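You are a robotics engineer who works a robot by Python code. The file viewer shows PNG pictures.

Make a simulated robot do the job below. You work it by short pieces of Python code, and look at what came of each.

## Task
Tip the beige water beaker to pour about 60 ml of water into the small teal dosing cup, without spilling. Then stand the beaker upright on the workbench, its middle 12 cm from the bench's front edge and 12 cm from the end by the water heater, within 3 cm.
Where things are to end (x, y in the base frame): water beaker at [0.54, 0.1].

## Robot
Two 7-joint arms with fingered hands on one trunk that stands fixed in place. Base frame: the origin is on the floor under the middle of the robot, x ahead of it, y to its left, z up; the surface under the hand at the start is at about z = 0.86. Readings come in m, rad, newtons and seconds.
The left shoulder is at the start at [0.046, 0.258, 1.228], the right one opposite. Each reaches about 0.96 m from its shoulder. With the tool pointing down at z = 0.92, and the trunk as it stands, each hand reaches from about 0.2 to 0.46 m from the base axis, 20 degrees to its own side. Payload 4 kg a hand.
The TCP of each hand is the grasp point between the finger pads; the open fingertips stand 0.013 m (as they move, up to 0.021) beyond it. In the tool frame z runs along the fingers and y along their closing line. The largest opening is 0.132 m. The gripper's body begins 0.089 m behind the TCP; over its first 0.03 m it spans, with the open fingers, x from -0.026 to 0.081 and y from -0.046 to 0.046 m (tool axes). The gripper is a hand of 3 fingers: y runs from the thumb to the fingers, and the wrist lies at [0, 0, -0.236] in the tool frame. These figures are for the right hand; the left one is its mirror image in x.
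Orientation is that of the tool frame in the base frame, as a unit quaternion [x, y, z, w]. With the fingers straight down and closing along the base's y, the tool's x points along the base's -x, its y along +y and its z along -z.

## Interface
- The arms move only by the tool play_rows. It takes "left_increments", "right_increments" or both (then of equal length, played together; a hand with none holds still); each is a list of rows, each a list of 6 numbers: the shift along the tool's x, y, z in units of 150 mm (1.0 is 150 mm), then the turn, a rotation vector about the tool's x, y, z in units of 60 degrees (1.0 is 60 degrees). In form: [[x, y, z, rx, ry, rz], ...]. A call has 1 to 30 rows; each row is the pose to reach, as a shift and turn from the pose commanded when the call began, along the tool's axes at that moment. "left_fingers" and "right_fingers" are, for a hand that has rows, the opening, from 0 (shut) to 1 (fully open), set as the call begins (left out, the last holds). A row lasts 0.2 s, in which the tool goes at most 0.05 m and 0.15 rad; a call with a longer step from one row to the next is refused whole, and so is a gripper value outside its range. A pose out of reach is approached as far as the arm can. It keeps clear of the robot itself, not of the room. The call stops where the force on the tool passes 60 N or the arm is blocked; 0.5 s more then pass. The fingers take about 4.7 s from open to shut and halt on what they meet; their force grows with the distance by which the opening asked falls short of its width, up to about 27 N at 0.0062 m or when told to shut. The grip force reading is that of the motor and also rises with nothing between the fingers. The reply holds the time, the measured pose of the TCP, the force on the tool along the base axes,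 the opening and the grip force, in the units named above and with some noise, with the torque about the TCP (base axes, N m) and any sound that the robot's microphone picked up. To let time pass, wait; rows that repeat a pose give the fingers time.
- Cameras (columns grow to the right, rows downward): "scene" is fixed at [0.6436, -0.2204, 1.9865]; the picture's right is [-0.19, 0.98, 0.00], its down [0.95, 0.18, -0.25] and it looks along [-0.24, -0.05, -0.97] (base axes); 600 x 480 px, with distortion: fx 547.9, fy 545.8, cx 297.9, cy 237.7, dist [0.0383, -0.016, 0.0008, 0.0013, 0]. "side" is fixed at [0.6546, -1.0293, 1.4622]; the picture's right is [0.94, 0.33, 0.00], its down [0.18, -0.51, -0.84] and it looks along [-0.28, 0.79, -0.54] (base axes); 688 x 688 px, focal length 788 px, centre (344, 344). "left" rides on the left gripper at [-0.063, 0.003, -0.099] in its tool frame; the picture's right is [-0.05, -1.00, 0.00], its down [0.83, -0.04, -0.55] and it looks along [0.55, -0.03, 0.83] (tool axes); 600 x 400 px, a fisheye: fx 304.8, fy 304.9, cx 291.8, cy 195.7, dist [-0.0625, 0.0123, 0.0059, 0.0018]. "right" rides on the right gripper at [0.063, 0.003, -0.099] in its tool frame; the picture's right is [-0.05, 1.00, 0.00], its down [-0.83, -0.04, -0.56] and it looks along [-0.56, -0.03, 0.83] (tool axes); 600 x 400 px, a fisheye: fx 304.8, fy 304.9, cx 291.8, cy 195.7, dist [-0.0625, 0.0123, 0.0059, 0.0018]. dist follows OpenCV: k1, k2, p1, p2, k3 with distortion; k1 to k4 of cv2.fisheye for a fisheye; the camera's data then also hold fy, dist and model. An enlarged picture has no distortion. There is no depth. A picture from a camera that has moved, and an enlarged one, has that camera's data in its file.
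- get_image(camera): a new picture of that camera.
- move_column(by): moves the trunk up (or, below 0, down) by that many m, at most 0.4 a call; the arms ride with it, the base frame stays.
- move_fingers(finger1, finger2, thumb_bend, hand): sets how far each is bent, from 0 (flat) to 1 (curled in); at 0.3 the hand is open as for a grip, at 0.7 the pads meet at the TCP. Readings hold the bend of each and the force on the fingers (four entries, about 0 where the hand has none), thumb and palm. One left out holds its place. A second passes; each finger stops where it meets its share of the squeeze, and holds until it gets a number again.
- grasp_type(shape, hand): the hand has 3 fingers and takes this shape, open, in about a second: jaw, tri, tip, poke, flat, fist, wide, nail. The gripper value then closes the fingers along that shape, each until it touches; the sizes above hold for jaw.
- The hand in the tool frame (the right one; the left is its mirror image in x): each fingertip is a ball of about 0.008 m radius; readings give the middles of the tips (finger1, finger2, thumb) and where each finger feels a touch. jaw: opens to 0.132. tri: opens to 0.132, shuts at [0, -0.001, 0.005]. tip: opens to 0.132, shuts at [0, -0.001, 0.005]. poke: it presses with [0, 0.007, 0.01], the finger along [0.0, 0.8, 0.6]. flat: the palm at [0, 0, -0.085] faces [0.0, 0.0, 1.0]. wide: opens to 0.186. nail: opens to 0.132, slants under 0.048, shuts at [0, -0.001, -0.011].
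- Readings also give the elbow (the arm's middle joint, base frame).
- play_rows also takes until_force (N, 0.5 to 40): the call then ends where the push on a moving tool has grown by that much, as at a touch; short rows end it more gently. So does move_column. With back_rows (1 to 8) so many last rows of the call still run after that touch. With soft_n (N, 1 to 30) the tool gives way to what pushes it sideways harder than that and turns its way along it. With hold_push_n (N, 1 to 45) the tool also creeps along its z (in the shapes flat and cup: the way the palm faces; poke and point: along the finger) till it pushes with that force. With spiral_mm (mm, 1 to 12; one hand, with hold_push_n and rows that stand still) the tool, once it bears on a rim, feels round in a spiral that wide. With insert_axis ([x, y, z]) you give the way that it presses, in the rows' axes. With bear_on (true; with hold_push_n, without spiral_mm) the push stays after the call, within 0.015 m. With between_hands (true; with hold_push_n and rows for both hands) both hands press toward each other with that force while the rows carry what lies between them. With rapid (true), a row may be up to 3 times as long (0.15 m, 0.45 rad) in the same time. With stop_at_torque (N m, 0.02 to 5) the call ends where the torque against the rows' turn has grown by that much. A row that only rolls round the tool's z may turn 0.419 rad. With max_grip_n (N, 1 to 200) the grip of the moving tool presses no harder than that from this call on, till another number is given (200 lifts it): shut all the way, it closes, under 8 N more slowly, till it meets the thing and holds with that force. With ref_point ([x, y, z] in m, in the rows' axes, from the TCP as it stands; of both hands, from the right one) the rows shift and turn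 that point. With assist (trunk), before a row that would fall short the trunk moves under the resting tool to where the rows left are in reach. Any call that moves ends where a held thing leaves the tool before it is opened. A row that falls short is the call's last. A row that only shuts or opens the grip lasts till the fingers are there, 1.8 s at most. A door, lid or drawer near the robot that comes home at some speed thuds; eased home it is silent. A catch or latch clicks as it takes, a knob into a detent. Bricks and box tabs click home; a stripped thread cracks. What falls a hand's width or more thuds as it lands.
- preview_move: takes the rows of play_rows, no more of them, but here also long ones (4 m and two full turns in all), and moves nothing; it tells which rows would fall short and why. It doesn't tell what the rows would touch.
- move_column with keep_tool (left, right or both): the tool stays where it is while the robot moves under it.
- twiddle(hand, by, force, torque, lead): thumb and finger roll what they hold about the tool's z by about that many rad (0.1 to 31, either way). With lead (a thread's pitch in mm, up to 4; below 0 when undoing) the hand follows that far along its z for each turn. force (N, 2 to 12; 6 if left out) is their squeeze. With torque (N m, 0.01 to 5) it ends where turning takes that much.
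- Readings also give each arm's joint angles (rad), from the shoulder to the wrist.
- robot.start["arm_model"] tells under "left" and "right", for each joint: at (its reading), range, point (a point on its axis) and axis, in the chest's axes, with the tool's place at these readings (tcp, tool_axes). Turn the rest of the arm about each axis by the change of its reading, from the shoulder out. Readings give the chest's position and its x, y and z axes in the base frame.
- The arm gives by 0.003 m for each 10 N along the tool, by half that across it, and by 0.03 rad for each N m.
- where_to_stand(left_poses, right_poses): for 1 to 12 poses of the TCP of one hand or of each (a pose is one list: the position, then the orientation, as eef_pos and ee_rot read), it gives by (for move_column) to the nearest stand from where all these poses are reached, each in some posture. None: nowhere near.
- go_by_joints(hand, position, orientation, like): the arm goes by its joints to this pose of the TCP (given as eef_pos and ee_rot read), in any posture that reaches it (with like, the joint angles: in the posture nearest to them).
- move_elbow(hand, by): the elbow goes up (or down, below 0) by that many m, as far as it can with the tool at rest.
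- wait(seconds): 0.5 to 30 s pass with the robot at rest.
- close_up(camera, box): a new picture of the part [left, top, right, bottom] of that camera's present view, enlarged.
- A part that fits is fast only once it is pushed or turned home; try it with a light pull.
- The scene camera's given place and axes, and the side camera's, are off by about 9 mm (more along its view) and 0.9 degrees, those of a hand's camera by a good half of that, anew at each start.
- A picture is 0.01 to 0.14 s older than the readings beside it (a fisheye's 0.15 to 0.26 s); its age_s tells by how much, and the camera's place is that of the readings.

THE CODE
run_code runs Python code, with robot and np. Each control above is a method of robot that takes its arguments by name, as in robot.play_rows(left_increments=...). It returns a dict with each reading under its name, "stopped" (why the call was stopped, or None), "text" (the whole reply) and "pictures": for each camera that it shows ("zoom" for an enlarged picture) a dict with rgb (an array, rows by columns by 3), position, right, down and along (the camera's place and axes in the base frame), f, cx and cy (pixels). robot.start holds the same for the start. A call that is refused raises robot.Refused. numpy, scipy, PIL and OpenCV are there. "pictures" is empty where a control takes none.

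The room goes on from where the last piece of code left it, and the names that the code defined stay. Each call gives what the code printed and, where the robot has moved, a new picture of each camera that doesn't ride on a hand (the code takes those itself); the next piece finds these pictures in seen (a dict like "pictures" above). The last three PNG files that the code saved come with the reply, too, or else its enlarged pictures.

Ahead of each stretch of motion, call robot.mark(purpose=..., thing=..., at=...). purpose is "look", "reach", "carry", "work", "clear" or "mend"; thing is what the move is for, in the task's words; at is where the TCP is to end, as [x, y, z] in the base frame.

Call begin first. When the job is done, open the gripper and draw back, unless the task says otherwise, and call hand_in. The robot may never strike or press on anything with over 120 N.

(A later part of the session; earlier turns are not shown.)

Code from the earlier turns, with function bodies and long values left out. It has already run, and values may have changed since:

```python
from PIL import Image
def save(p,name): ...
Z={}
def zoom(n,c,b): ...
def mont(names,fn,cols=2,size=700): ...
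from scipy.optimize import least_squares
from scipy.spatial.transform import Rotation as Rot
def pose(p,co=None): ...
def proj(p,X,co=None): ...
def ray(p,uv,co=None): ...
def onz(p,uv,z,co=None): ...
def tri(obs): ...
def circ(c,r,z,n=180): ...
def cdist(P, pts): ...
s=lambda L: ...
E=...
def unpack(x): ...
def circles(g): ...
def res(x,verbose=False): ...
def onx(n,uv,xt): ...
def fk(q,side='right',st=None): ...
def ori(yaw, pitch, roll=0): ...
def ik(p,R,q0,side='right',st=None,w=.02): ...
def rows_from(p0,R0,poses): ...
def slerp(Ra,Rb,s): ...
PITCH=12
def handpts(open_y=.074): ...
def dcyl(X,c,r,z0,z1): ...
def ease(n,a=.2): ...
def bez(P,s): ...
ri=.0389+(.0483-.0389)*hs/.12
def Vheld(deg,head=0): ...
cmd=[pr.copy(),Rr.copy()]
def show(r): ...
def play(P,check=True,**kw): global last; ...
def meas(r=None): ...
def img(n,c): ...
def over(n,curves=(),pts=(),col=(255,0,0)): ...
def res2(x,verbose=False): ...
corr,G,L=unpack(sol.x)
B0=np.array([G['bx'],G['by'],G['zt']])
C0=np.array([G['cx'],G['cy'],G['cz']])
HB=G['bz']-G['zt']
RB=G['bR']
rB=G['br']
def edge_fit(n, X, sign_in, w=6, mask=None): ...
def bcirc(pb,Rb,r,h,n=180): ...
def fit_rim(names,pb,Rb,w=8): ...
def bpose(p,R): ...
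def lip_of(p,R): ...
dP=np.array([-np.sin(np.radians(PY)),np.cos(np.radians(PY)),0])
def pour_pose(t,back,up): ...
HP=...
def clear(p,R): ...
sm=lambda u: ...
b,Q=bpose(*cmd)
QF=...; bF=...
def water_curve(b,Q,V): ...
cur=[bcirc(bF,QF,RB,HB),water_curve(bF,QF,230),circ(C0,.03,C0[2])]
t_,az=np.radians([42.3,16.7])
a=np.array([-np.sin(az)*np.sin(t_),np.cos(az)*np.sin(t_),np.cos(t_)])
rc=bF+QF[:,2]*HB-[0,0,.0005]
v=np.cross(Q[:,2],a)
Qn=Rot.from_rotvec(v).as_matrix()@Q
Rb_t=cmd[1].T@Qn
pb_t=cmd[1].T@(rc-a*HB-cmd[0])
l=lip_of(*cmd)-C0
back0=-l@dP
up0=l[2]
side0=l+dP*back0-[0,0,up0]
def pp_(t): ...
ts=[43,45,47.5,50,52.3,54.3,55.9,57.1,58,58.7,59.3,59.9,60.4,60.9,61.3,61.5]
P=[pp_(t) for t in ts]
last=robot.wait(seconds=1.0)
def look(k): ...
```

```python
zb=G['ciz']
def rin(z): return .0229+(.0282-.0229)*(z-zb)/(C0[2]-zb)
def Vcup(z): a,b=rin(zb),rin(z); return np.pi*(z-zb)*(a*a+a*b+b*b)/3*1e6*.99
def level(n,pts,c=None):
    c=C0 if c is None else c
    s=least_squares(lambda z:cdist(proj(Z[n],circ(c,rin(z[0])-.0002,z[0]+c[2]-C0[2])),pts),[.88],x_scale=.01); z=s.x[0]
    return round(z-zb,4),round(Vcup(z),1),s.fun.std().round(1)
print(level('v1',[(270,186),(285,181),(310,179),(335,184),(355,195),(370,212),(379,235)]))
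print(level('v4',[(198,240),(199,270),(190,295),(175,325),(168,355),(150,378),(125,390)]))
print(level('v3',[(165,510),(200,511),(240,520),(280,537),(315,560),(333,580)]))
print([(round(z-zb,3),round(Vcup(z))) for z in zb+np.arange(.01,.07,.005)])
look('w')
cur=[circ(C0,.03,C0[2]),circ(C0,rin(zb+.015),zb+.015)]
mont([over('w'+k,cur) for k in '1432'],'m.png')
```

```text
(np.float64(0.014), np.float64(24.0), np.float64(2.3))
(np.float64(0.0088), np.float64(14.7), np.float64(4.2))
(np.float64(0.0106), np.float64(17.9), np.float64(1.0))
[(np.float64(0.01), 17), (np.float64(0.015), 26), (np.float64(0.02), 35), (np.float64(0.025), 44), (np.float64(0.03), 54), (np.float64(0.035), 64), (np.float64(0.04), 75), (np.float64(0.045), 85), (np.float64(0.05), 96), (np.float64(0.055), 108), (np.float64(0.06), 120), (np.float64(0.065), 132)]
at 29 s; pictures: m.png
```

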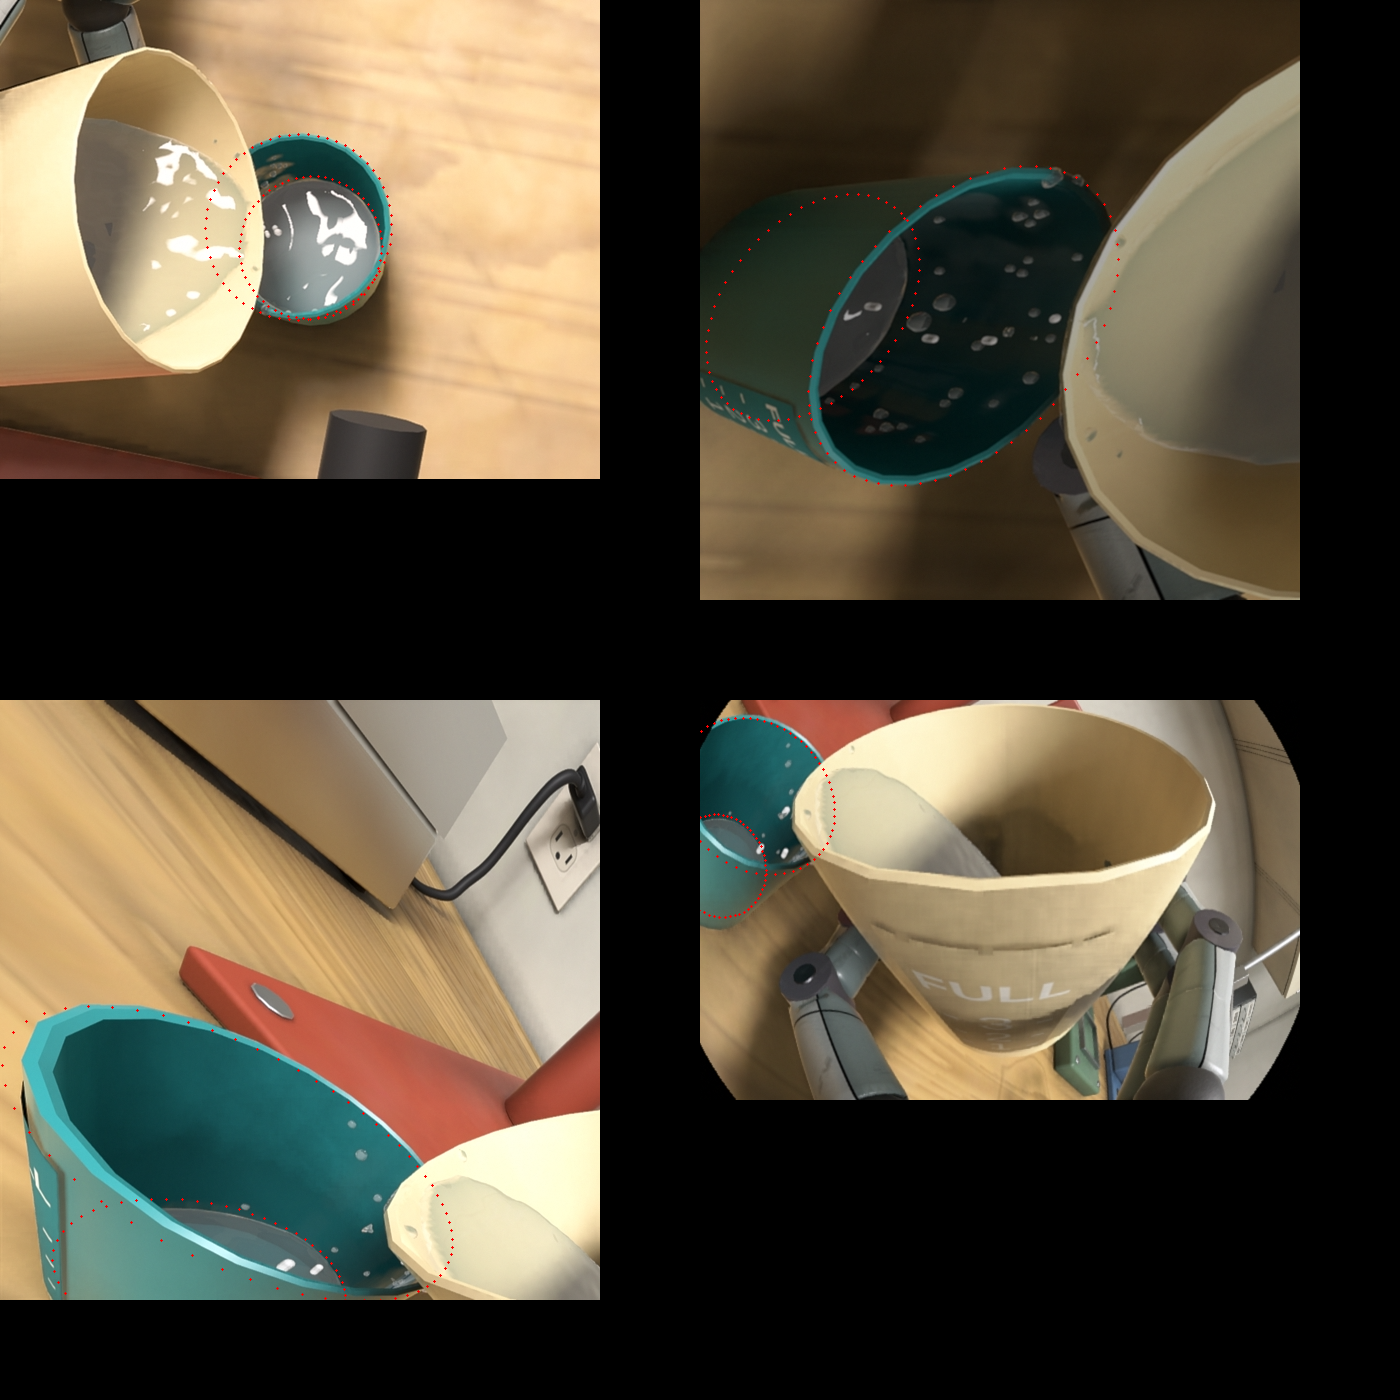

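```python
P=[pour_pose(61.5+3.3*s,.010-.005*min(1,s*2),.0177-.0002*s) for s in ease(9,.25)]
robot.mark(purpose="work",thing="pour about 60 ml of water into the teal dosing cup",at=[float(v) for v in P[-1][0]])
play(P,check=False)
last=robot.wait(seconds=2.0); print(last['time_s'],last['right_mean force'])
zoom('x4','left',[458,42,512,96]); zoom('x3','right',[20,10,150,170]); zoom('x1','scene',[203,265,303,345]); zoom('x2','side',[340,400,540,600])
mont([over('x'+k,[circ(C0,rin(zb+.033),zb+.033)]) for k in '1432'],'m.png')
```

```text
t 30.5 stopped None pos [ 0.5547 -0.4218  0.9636] err [-0.0011 -0.0005  0.002 ] roterr deg [ 0.22  0.14 -0.04]
time_s: 30.5
left_eef_pos: [0.4826, -0.0843, 1.182]
right_eef_pos: [0.5547, -0.4218, 0.9636]
right_ee_rot: [0.608, 0.419, 0.581, 0.342]
right_contact_force: [0.0, 0.0, -2.7]
right_wrist_torque: [0.01, 0.01, -0.04]
right_gripper_width: 0.0794
right_grasp_force: 16.0
right_shape: jaw
right_bend: [0.46, 0.47, 0.46]
right_finger forces: [7.8, 8.3, 0.0, 0.0, 18.1, 0.0]
right_fingertips: [[0.0122, 0.0482, 0.0049], [-0.0124, 0.0466, 0.0053], [-0.0002, -0.0495, 0.0042]]
right_touch: [[0.0121, 0.0419, 0.0046], [-0.011, 0.0411, 0.0045], [0.0002, -0.0462, -0.0053]]
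right_joint angles: [1.126, 1.616, -1.621, 2.267, 2.334, 0.744, -0.534]
right_elbow: [0.0581, -0.6016, 1.2202]
right joints allow a turn about the tool's z of: [3.491, -2.443]
trunk travel left (down, up): [-0.259, 0.203]
chest position: [0.0103, -0.0038, 1.2326]
chest axes: [[0.994, 0.0003, -0.1096], [0.0, 1.0, 0.0023], [0.1096, -0.0023, 0.994]]
32.6 [-0.08, -0.06, -2.69]
at 33 s; pictures: scene, side, m.png
```

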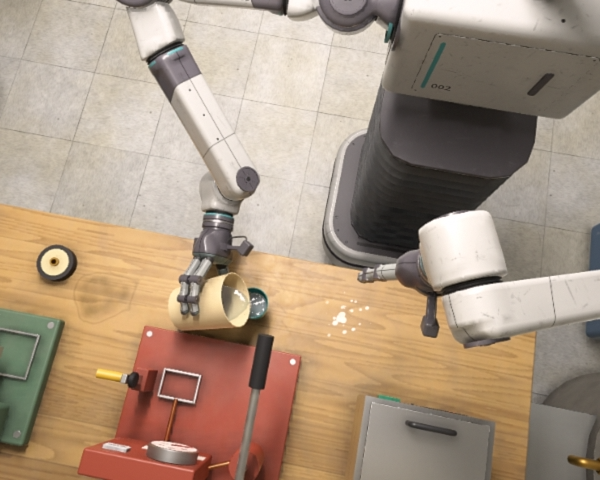

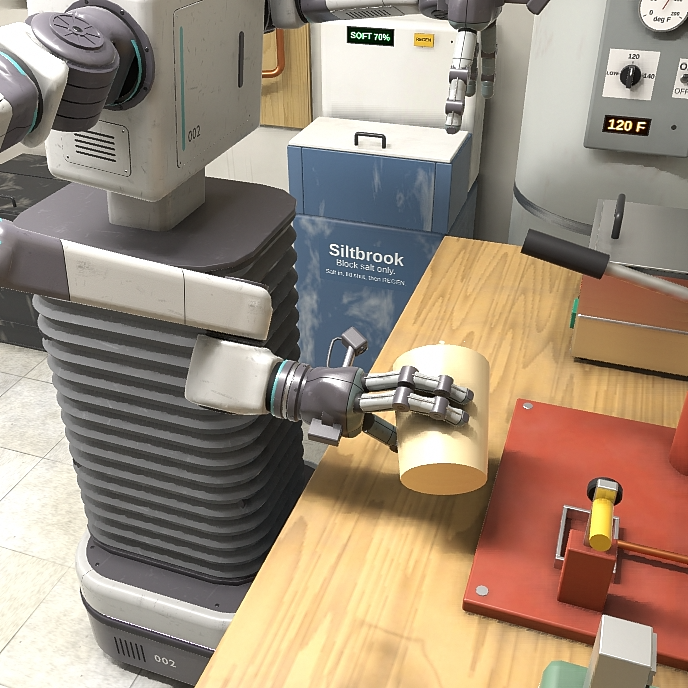

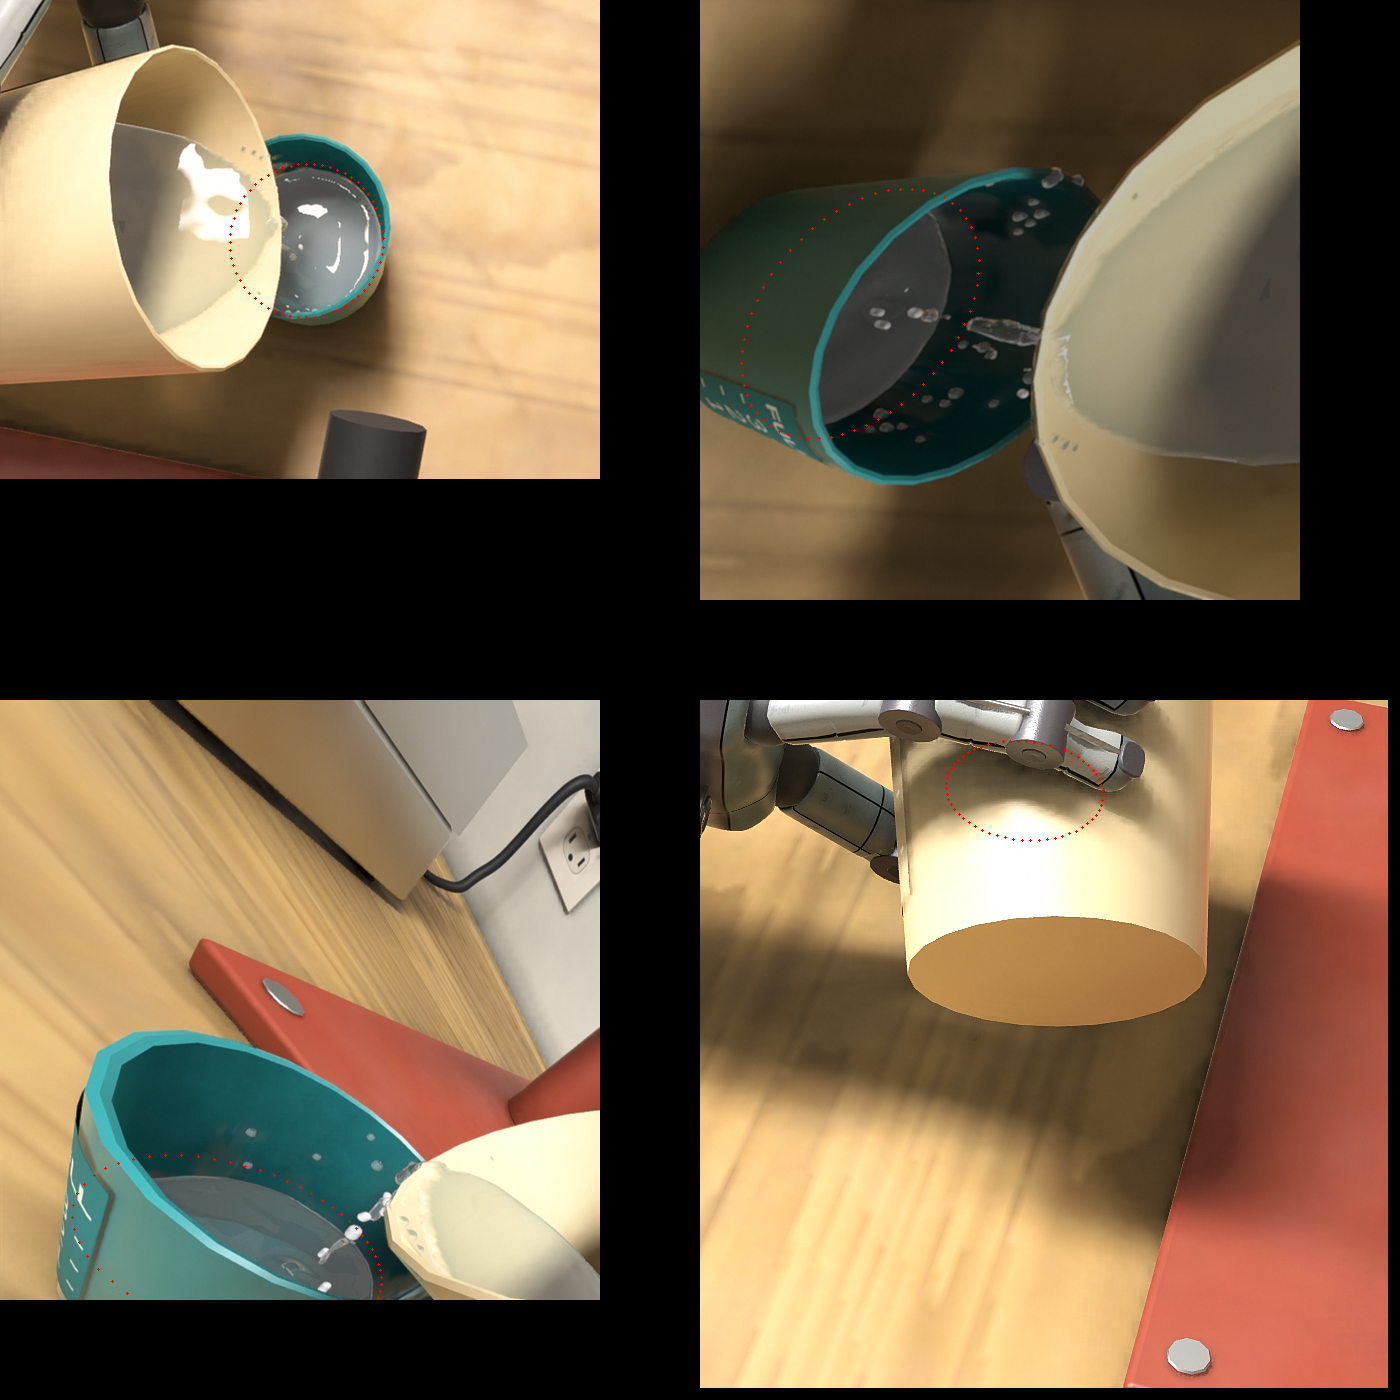

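```python
zoom('y4','left',[458,42,512,96]); zoom('y3','right',[20,10,150,170]); zoom('y1','scene',[203,265,303,345])
print(level('x4',[(232,213),(247,235),(251,270),(245,305),(225,345),(200,378),(165,405),(130,422)]))
print(level('x3',[(160,478),(200,476),(245,481),(290,497),(330,522),(360,553),(373,585)]))
print(level('x1',[(285,172),(310,168),(340,173),(362,188),(378,212)]))
mont([over('y'+k,[circ(C0,rin(zb+.033),zb+.033)]) for k in '143'],'m.png')
```

```text
(np.float64(0.0251), np.float64(44.6), np.float64(0.7))
(np.float64(0.0267), np.float64(47.8), np.float64(3.4))
(np.float64(0.0291), np.float64(52.5), np.float64(1.0))
at 37 s; pictures: m.png
```

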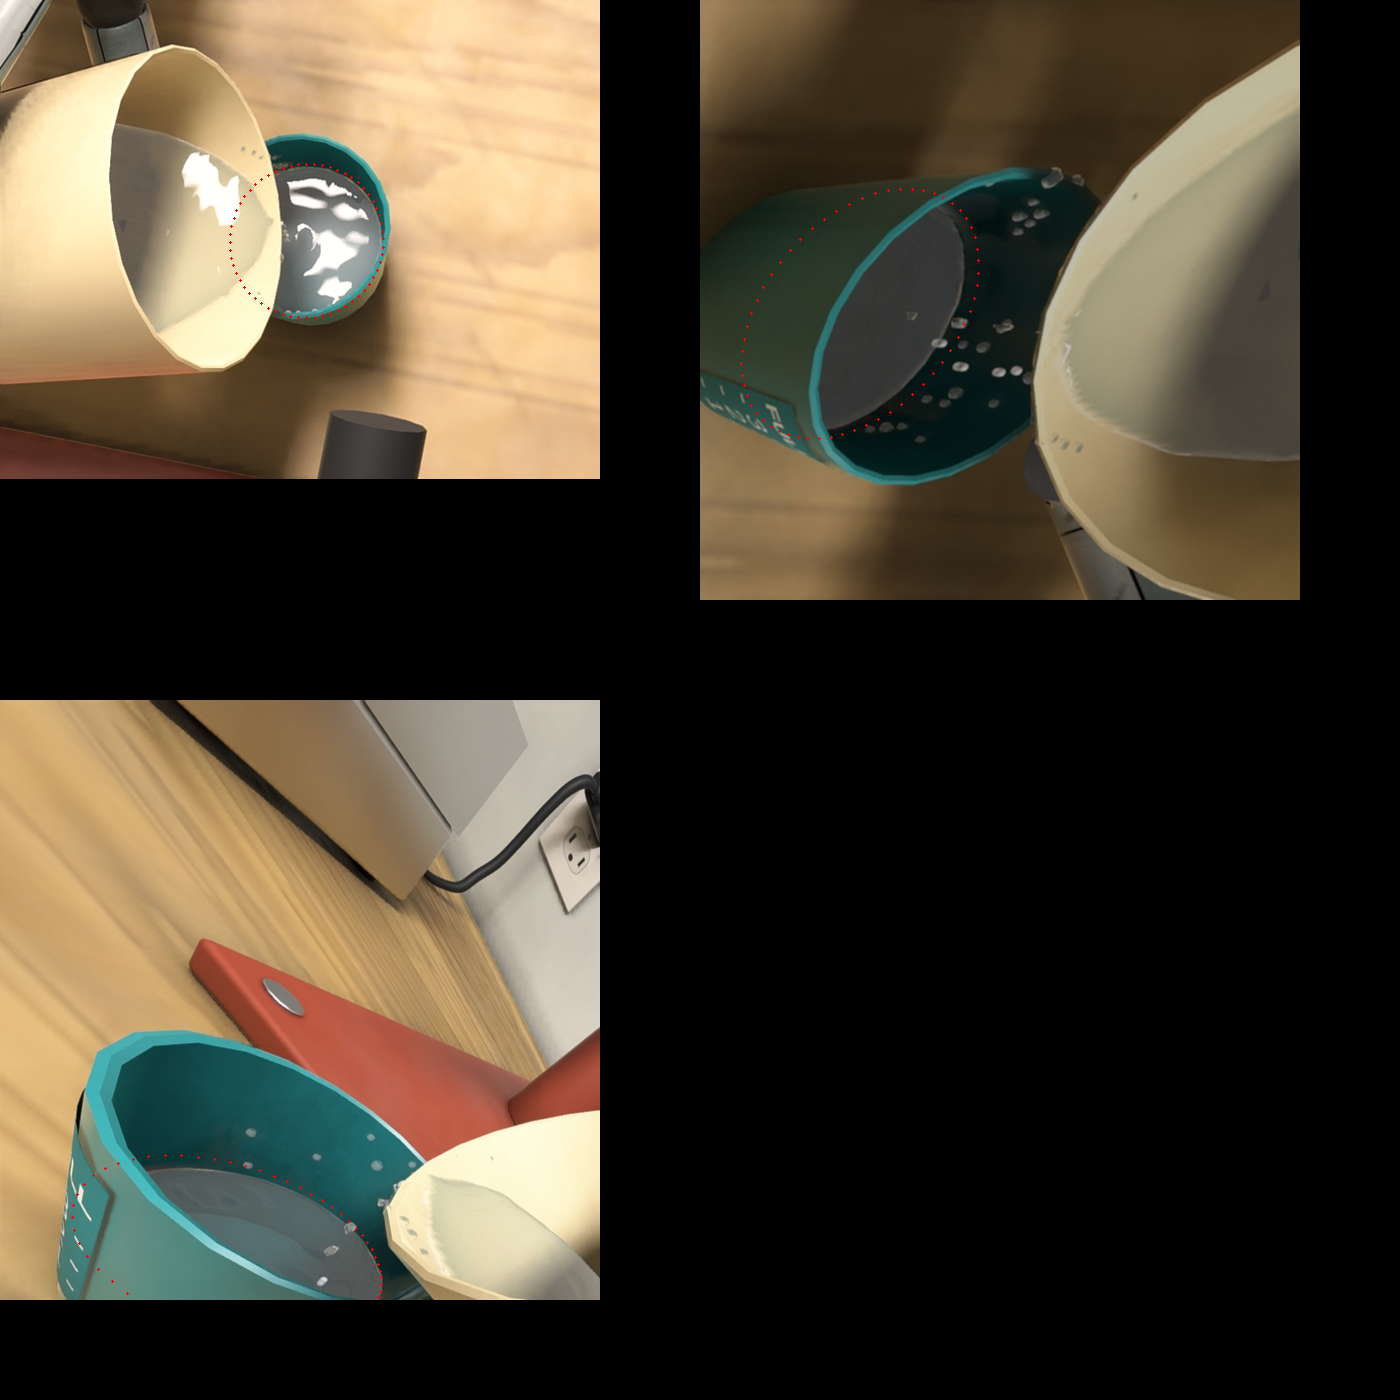

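```python
print(level('y4',[(240,207),(258,230),(264,270),(256,310),(232,355),(205,385),(170,412),(135,428)]))
print(level('y3',[(150,471),(195,468),(245,475),(290,490),(330,514),(365,548),(381,580)]))
print(level('y1',[(285,170),(310,167),(340,172),(362,186),(378,208)]))
p0=cmd[0].copy(); pu=np.array([.538,-.428,1.012])
Rfix=(ori(0,PITCH)@Rb_t); a=Rfix[:,2]; Cfix=Rot.from_rotvec(np.cross(a,[0,0,1])).as_matrix(); print('in-hand tilt',np.degrees(np.arccos(a[2])))
def upr(yaw): return Rot.from_euler('z',yaw,degrees=True).as_matrix()@Cfix@ori(0,PITCH)
Ru=upr(24); R0=cmd[1].copy()
P=[(bez([p0,p0+[0,0,.012],pu],s),slerp(R0,Ru,s)) for s in ease(16,.3)]
cl=np.min([clear(*a) for a in P],0); print(cl,[ (lip_of(*a)-C0).round(3) for a in P[:10:2]])
if cl.min()>.005:
    robot.mark(purpose="work",thing="tip the water beaker back upright to end the pour",at=[float(v) for v in pu])
    play(P)
zoom('z4','left',[458,42,512,96]); zoom('z1','scene',[203,265,303,345]); zoom('z2','side',[370,370,520,520]); img('z3','right')
mont([over('z'+k,[circ(C0,rin(zb+.033),zb+.033)]) for k in '1432'],'m.png')
```

```text
(np.float64(0.029), np.float64(52.2), np.float64(0.5))
(np.float64(0.0299), np.float64(53.9), np.float64(3.8))
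(np.float64(0.0314), np.float64(57.0), np.float64(1.4))
in-hand tilt 1.1794999133726316
[0.0085 0.0441 0.0057 0.0424] [array([ 0.001, -0.005,  0.019]), array([ 0.   , -0.004,  0.031]), array([-0.002, -0.005,  0.05 ]), array([-0.004, -0.009,  0.072]), array([-0.006, -0.016,  0.094])]
t 41.3 stopped None pos [ 0.5375 -0.4275  1.0131] err [-0.0005  0.0005  0.0011] roterr deg [-0.11 -0.2  -0.03]
time_s: 41.3
left_eef_pos: [0.4825, -0.0841, 1.1817]
right_eef_pos: [0.5375, -0.4275, 1.0131]
right_ee_rot: [0.766, 0.162, 0.609, -0.13]
right_contact_force: [-0.3, 1.1, -2.4]
right_wrist_torque: [-0.02, -0.05, -0.02]
right_gripper_width: 0.0794
right_grasp_force: 15.8
right_shape: jaw
right_bend: [0.46, 0.47, 0.46]
right_finger forces: [8.5, 9.0, 0.1, 0.0, 17.0, 0.0]
right_fingertips: [[0.0122, 0.0482, 0.0049], [-0.0124, 0.0466, 0.0053], [-0.0002, -0.0495, 0.0042]]
right_touch: [[0.0119, 0.0428, 0.0042], [-0.0114, 0.0412, 0.0048], [-0.0001, -0.0457, -0.0053]]
right_joint angles: [1.768, 1.885, -1.977, 2.272, 2.108, 0.003, 0.799]
right_elbow: [-0.0318, -0.5896, 1.2057]
right joints allow a turn about the tool's z of: [2.793, -4.189]
trunk travel left (down, up): [-0.259, 0.203]
chest position: [0.0101, -0.0023, 1.2278]
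chest axes: [[0.9935, 0.0003, -0.1135], [0.0, 1.0, 0.0024], [0.1135, -0.0024, 0.9935]]
at 41 s; pictures: scene, side, m.png
```

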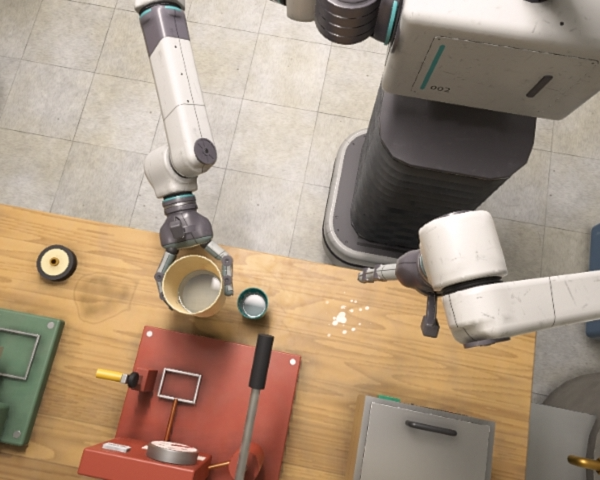

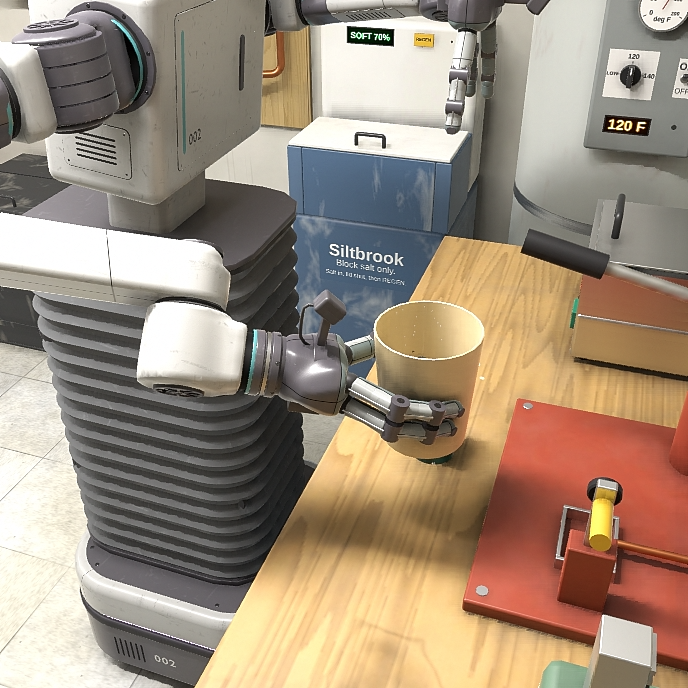

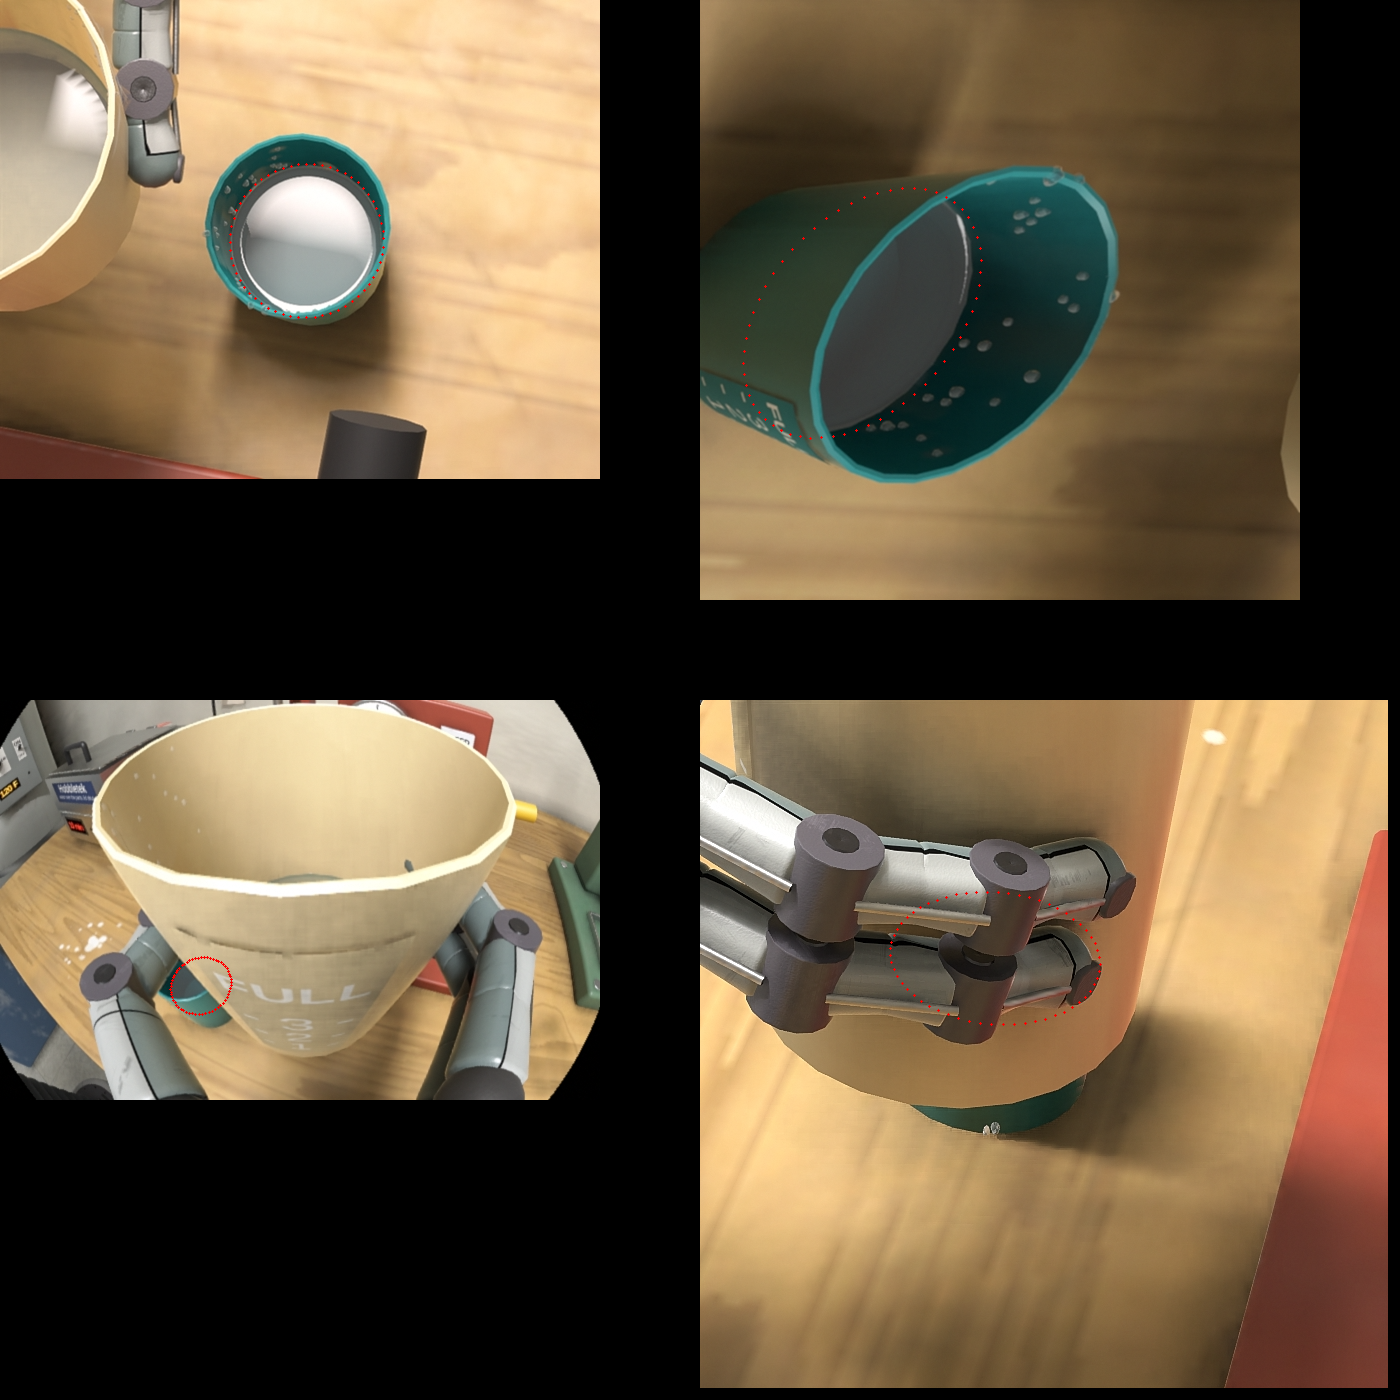

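```python
zoom('a4','left',[458,42,512,96]); zoom('a1','scene',[145,245,245,325]); zoom('a2','scene',[203,265,303,345])
def big(n,box,k=3):
    return np.array(Image.fromarray(Z[n]['rgb']).crop(box).resize(((box[2]-box[0])*k,(box[3]-box[1])*k),Image.BICUBIC))
a=big('a4',(90,150,440,500)); a=(255*(a/255.)**.6).astype(np.uint8); Image.fromarray(a).save('a4.png')
Image.fromarray(big('a1',(80,40,500,440))).save('a1.png'); Image.fromarray(big('a2',(190,120,410,340),4)).save('a2.png')
```

```text
at 41 s; pictures: a4.png, a1.png, a2.png
```

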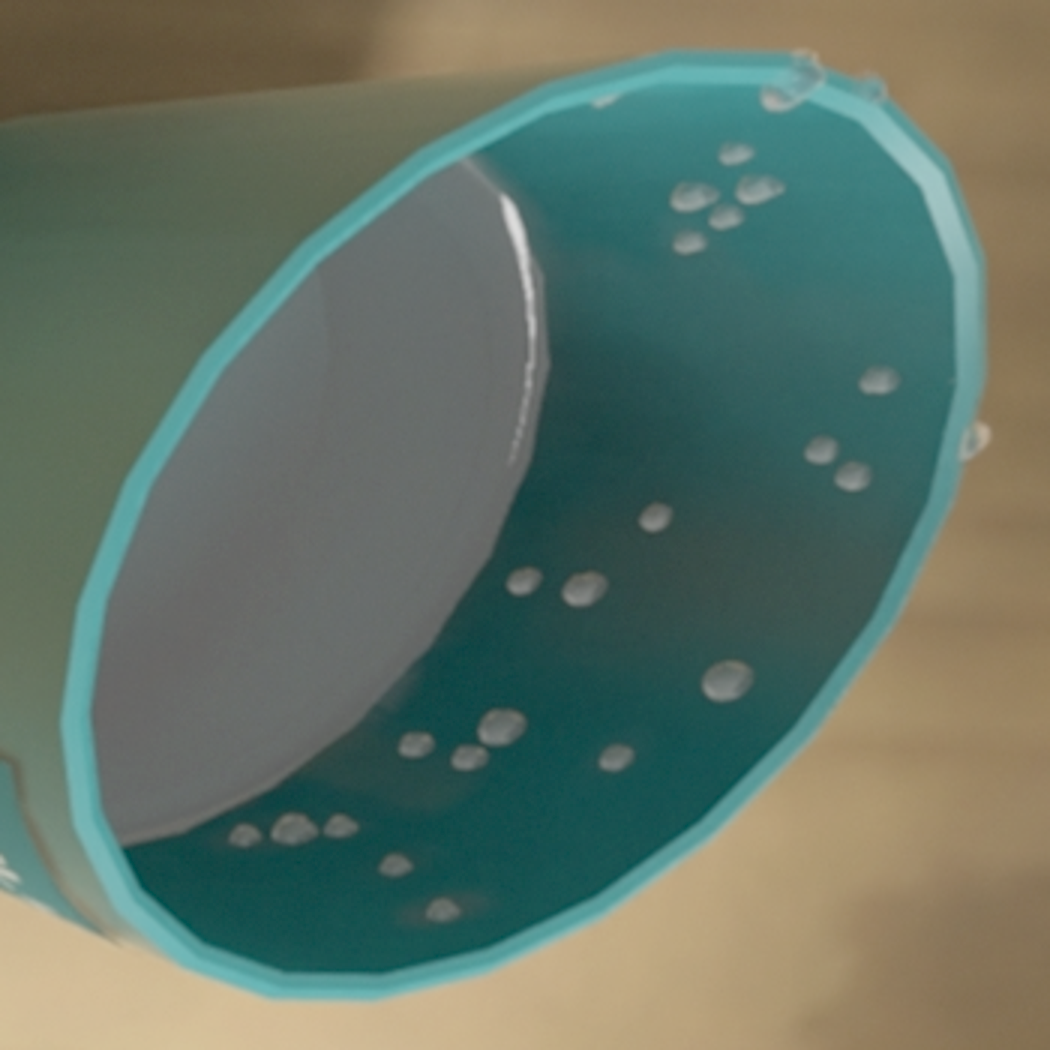

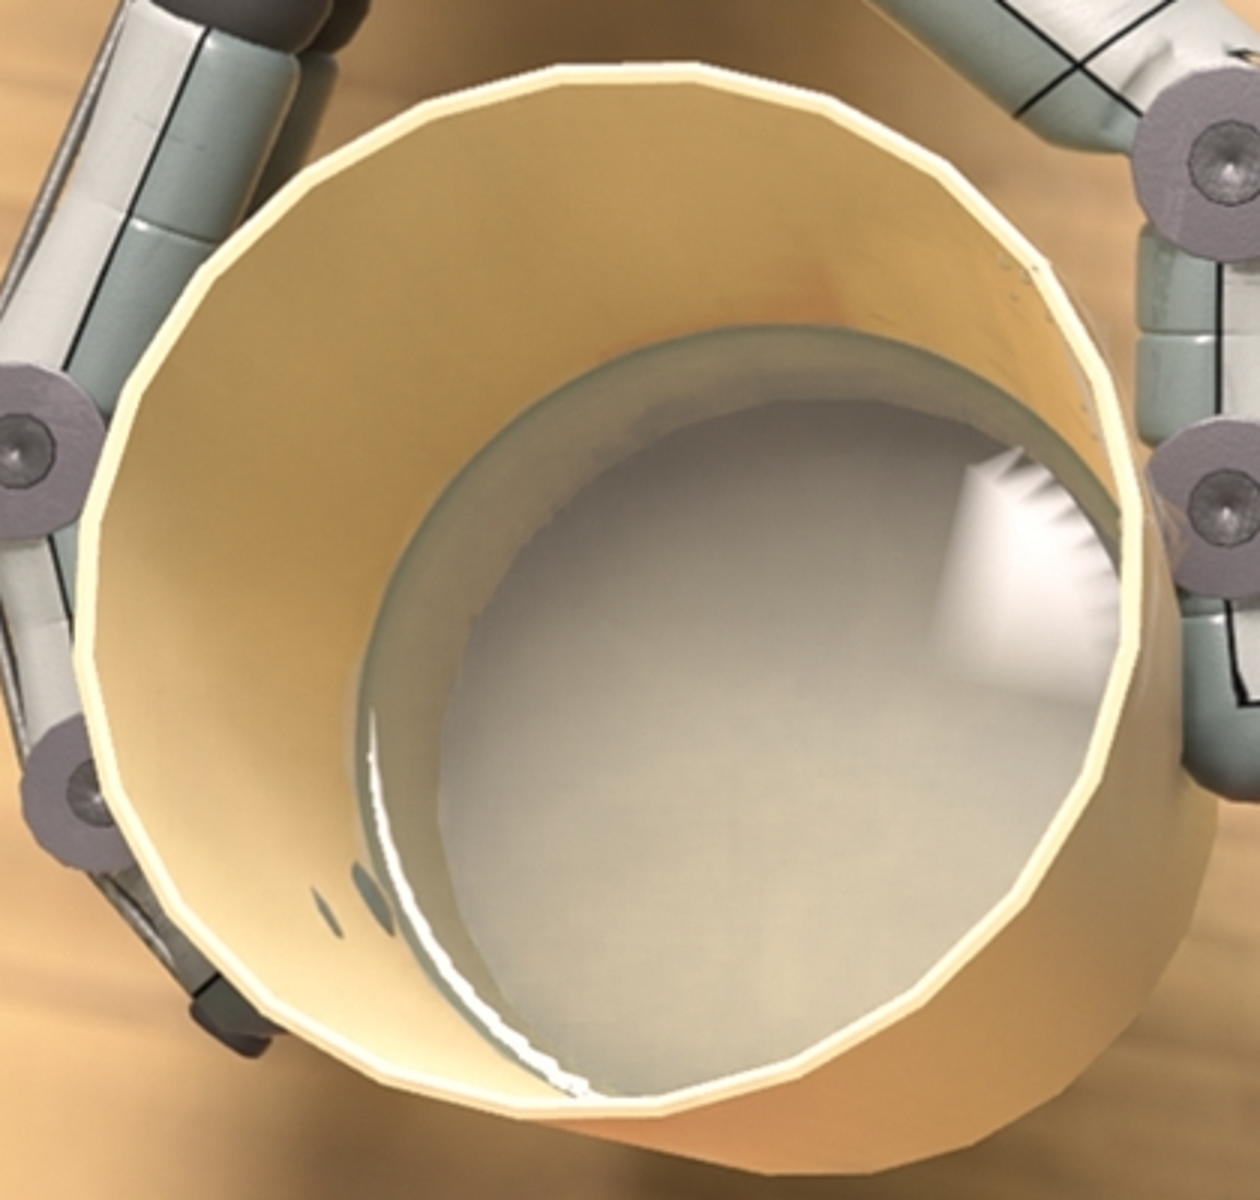

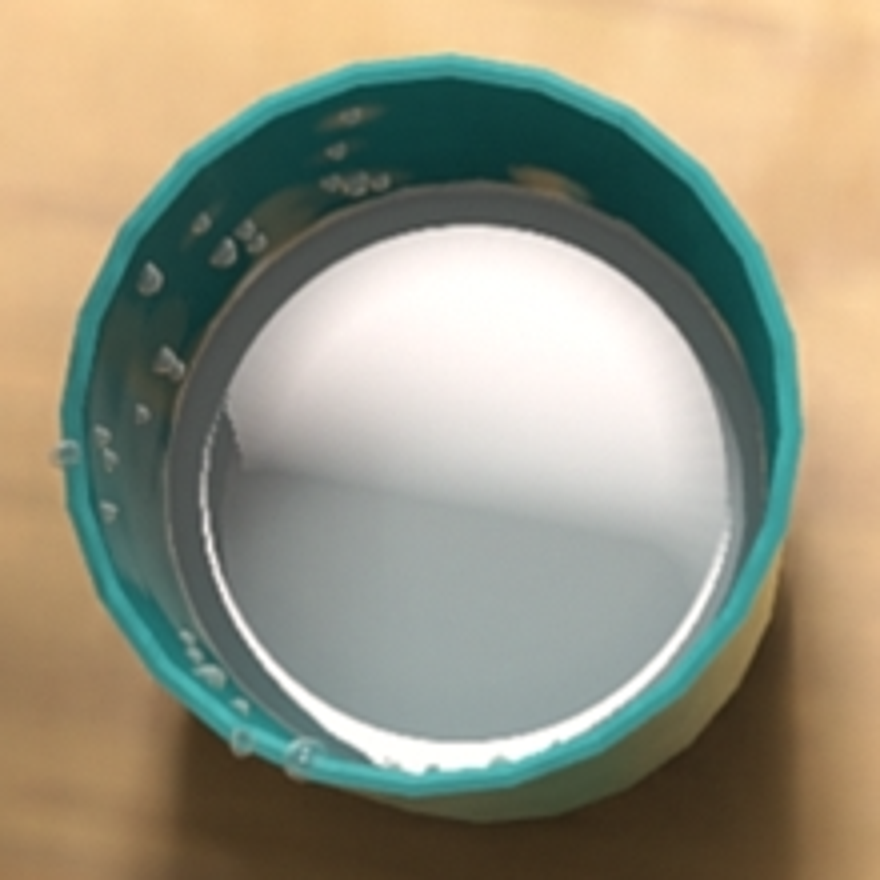

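```python
tr=lambda L,o,k:np.array(L)/k+o
def rimlevel(n,outer,inner,wat,c0,R,rfun,H,free_r=False):
    def f(x):
        c=c0+[x[0],x[1],0]
        r=list(cdist(proj(Z[n],circ(c,x[3],c[2])),outer))+list(cdist(proj(Z[n],circ(c,rfun(x[2])*x[3]/R,c[2]-H+x[2])),wat))
        r+=list(cdist(proj(Z[n],circ(c,x[4],c[2])),inner)) if inner is not None else [x[4]]
        return np.array(r)
    s=least_squares(f,[0,0,.035,R,R-.002],x_scale=.01); return s.x,s.fun.std()
HC=C0[2]-G['zt']
o=tr([(60,720),(75,610),(122,485),(200,358),(300,246),(415,155),(545,87),(675,50),(790,53),(948,158),(985,260),(987,375),(893,625),(808,745),(715,835),(610,912),(500,968),(380,999),(270,998),(180,962),(110,905),(73,820)],(90,150),3)
i_=tr([(92,715),(105,612),(150,490),(222,372),(315,266),(430,176),(550,112),(675,82),(860,125),(918,185),(953,275),(955,382),(925,500),(868,620),(790,728),(705,815),(605,888),(495,942),(385,971),(280,969),(198,940),(135,885),(103,808)],(90,150),3)
w=tr([(470,157),(515,200),(545,280),(549,370),(532,460),(493,555),(435,640),(360,722),(280,785),(190,830),(125,846)],(90,150),3)
rf=lambda h:.0226+(.0282-.0226)*h/HC
x,e=rimlevel('a4',o,i_,w,C0,.03,rf,HC); print('left',x,e,Vcup(G['zt']+x[2]))
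o=tr([(60,415),(78,320),(120,230),(182,156),(265,97),(355,62),(455,52),(550,68),(640,108),(712,168),(768,245),(797,335),(804,430),(786,530),(745,620),(683,697),(605,755),(510,790),(410,798),(315,783),(150,680),(96,603),(66,510)],(190,120),4)
i_=tr([(83,415),(100,325),(140,240),(198,172),(275,118),(360,86),(452,77),(543,91),(628,128),(695,186),(747,258),(775,342),(781,430)],(190,120),4)
w=tr([(165,480),(180,390),(222,305),(285,240),(370,194),(470,180),(560,193),(650,237),(715,305),(757,390),(768,480),(175,570),(215,655),(290,730)],(190,120),4)
x,e=rimlevel('a2',o,i_,w,C0,.03,rf,HC); print('scene',x,e,Vcup(G['zt']+x[2]))
o=tr([(75,660),(80,520),(123,385),(200,265),(303,168),(425,100),(560,63),(700,61),(830,94),(948,160),(1040,257),(1108,372),(1142,505),(1141,645),(1102,783),(1028,903),(925,1003),(803,1075),(665,1116),(520,1119),(383,1085),(263,1015),(168,915),(103,795)],(80,40),3)
w=tr([(355,750),(368,640),(410,540),(480,450),(570,380),(680,335),(790,323),(900,340),(1000,387),(1080,460),(1120,520),(375,880),(430,985),(520,1068)],(80,40),3)
b,Q=bpose(*cmd); rfb=lambda h:.0387+(.0480-.0387)*h/HB
x1,e=rimlevel('a1',o,None,w,b+Q[:,2]*HB,RB,rfb,HB); print('beaker now',x1,e)
x2,e=rimlevel('tb',E['brim']['tb'],None,E['wat']['tb'],B0+[0,0,HB],RB,rfb,HB); print('beaker before',x2,e)
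print('left beaker ml',np.pi*rfb((x1[2]+x2[2])/2)**2*(x2[2]-x1[2])*1e6)
```

```text
left [0.     0.0001 0.0337 0.0299 0.028 ] 0.5075093332652795 56.6137159250167
scene [-0.0002 -0.0001  0.0331  0.0301  0.0282] 0.48750490036997574 55.32674011114461
beaker now [-0.0009  0.0027  0.0352  0.0499  0.    ] 0.4873516666844683
beaker before [-0.     -0.0001  0.0462  0.0497  0.    ] 0.7200589474210786
left beaker ml 60.27464687786779
at 41 s; pictures: none, as the robot has not moved
```

```python
img('sceneN','scene'); img('sideN','side')
X,e=tri([('sceneN',(205,152)),('sideN',(203,246))]); qn=np.array(last['right_joint angles']); J=fk(qn,st=last)[2]; print(X,e,J[[3,4,5]],X-J[5])
# in-hand pose now
zoom('b1','scene',[145,245,245,325]); zoom('b2','side',[360,290,500,470]); img('b3','right')
b,Q=bpose(*cmd)
for names in(['b1','b2'],['b1','b2','b3']):
    b2,Q2,e=fit_rim(names,b,Q,w=10); print(b2-b,b2+Q2[:,2]*HB-b-Q[:,2]*HB,Q2[:,2],e)
TG=np.array([.534,.101,G['zt']])
LH=handpts()*[-1,1,1]@Rot.from_quat(last['left_ee_rot']).as_matrix().T+last['left_eef_pos']
LEV=np.array([[.59,-.29,1.11],[.63,-.29,1.102],[.67,-.29,1.094]])
def carry(fyaw,n=26,hover=.012):
    Rf=upr(fyaw); pf=TG-Rf@pb_t; p0=cmd[0]; P=[]
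    for s in ease(n,.25):
        p=bez([p0,[.495,-.33,1.015],[.50,-.1,1.0],pf],s); p[2]=p0[2]+(pf[2]+hover-p0[2])*sm((s-.33)/.75)/sm(.67/.75)
        P.append((p,upr(24+(fyaw-24)*(1-(1-s)**1.6))))
    return P,pf,Rf
for fy in(60,66,72):
    P,pf,Rf=carry(fy); ext=[(pf,Rf),(pf-Rf[:,2]*.1+[0,0,.01],Rf)]
    print(fy,pf,robot.preview_move(right_increments=rows_from(*cmd,P+ext))['text'].split('\n')[0])
    print(' cup',np.min([clear(*a) for a in P],0),'lever',min(dcyl(LEV,bpose(*a)[0],.05,bpose(*a)[0][2],bpose(*a)[0][2]+HB).min() for a in P)-.015,
      'lefthand',min(np.linalg.norm((np.vstack([HP@R.T+p,bcirc(*bpose(p,R),RB,HB,24)]))[:,None]-LH[None],axis=2).min() for p,R in P)-.025)
    q=qn.copy(); dm=9
    for p,R in P+ext:
        q,e=ik(p,R,q,st=last); J=fk(q,st=last)[2]; seg=J[4]+(J[5]-J[4])*np.linspace(0,1,10)[:,None]
        dm=min(dm,np.linalg.norm(seg[:,None]-LH[None],axis=2).min())
    print(' forearm axis to left hand',dm,q.round(2))
```

```text
[ 0.3164 -0.4488  1.1361] [array([0. , 0.4]), array([-0.6, -0.2])] [[-0.0302 -0.5895  1.2053]
 [ 0.0868 -0.5709  1.1713]
 [ 0.3219 -0.5173  1.07  ]] [-0.0055  0.0685  0.0661]
[-0.0003  0.0032 -0.0015] [-0.0015  0.0024 -0.0015] [-0.0097 -0.0063  0.9999] 0.4959365802832199
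[-0.0004  0.0032 -0.0017] [-0.0016  0.0024 -0.0017] [-0.0095 -0.0063  0.9999] 0.8122326294465636
60 [0.5379 0.1099 0.9118] every row is in reach
 cup [0.0302 0.012  0.0585 0.0393] lever 0.033283303039286644 lefthand 0.08117504635841125
 forearm axis to left hand 0.11955507470644731 [ 1.85  0.7  -2.28  2.25  2.39  0.59  0.66]
66 [0.537  0.1102 0.9118] every row is in reach
 cup [0.0301 0.012  0.0587 0.0393] lever 0.03300210466965074 lefthand 0.08109890434917391
 forearm axis to left hand 0.15867221255037162 [ 1.44  0.91 -1.77  2.13  2.68  0.12  0.15]
72 [0.536  0.1105 0.9118] every row is in reach
 cup [0.03   0.012  0.0587 0.0393] lever 0.03271151456891694 lefthand 0.08111719232338122
 forearm axis to left hand 0.15904583794659002 [ 1.36  0.92 -1.67  2.08  2.48 -0.05  0.31]
at 41 s; pictures: scene, side, 095_zoom.png, 096_zoom.png
```

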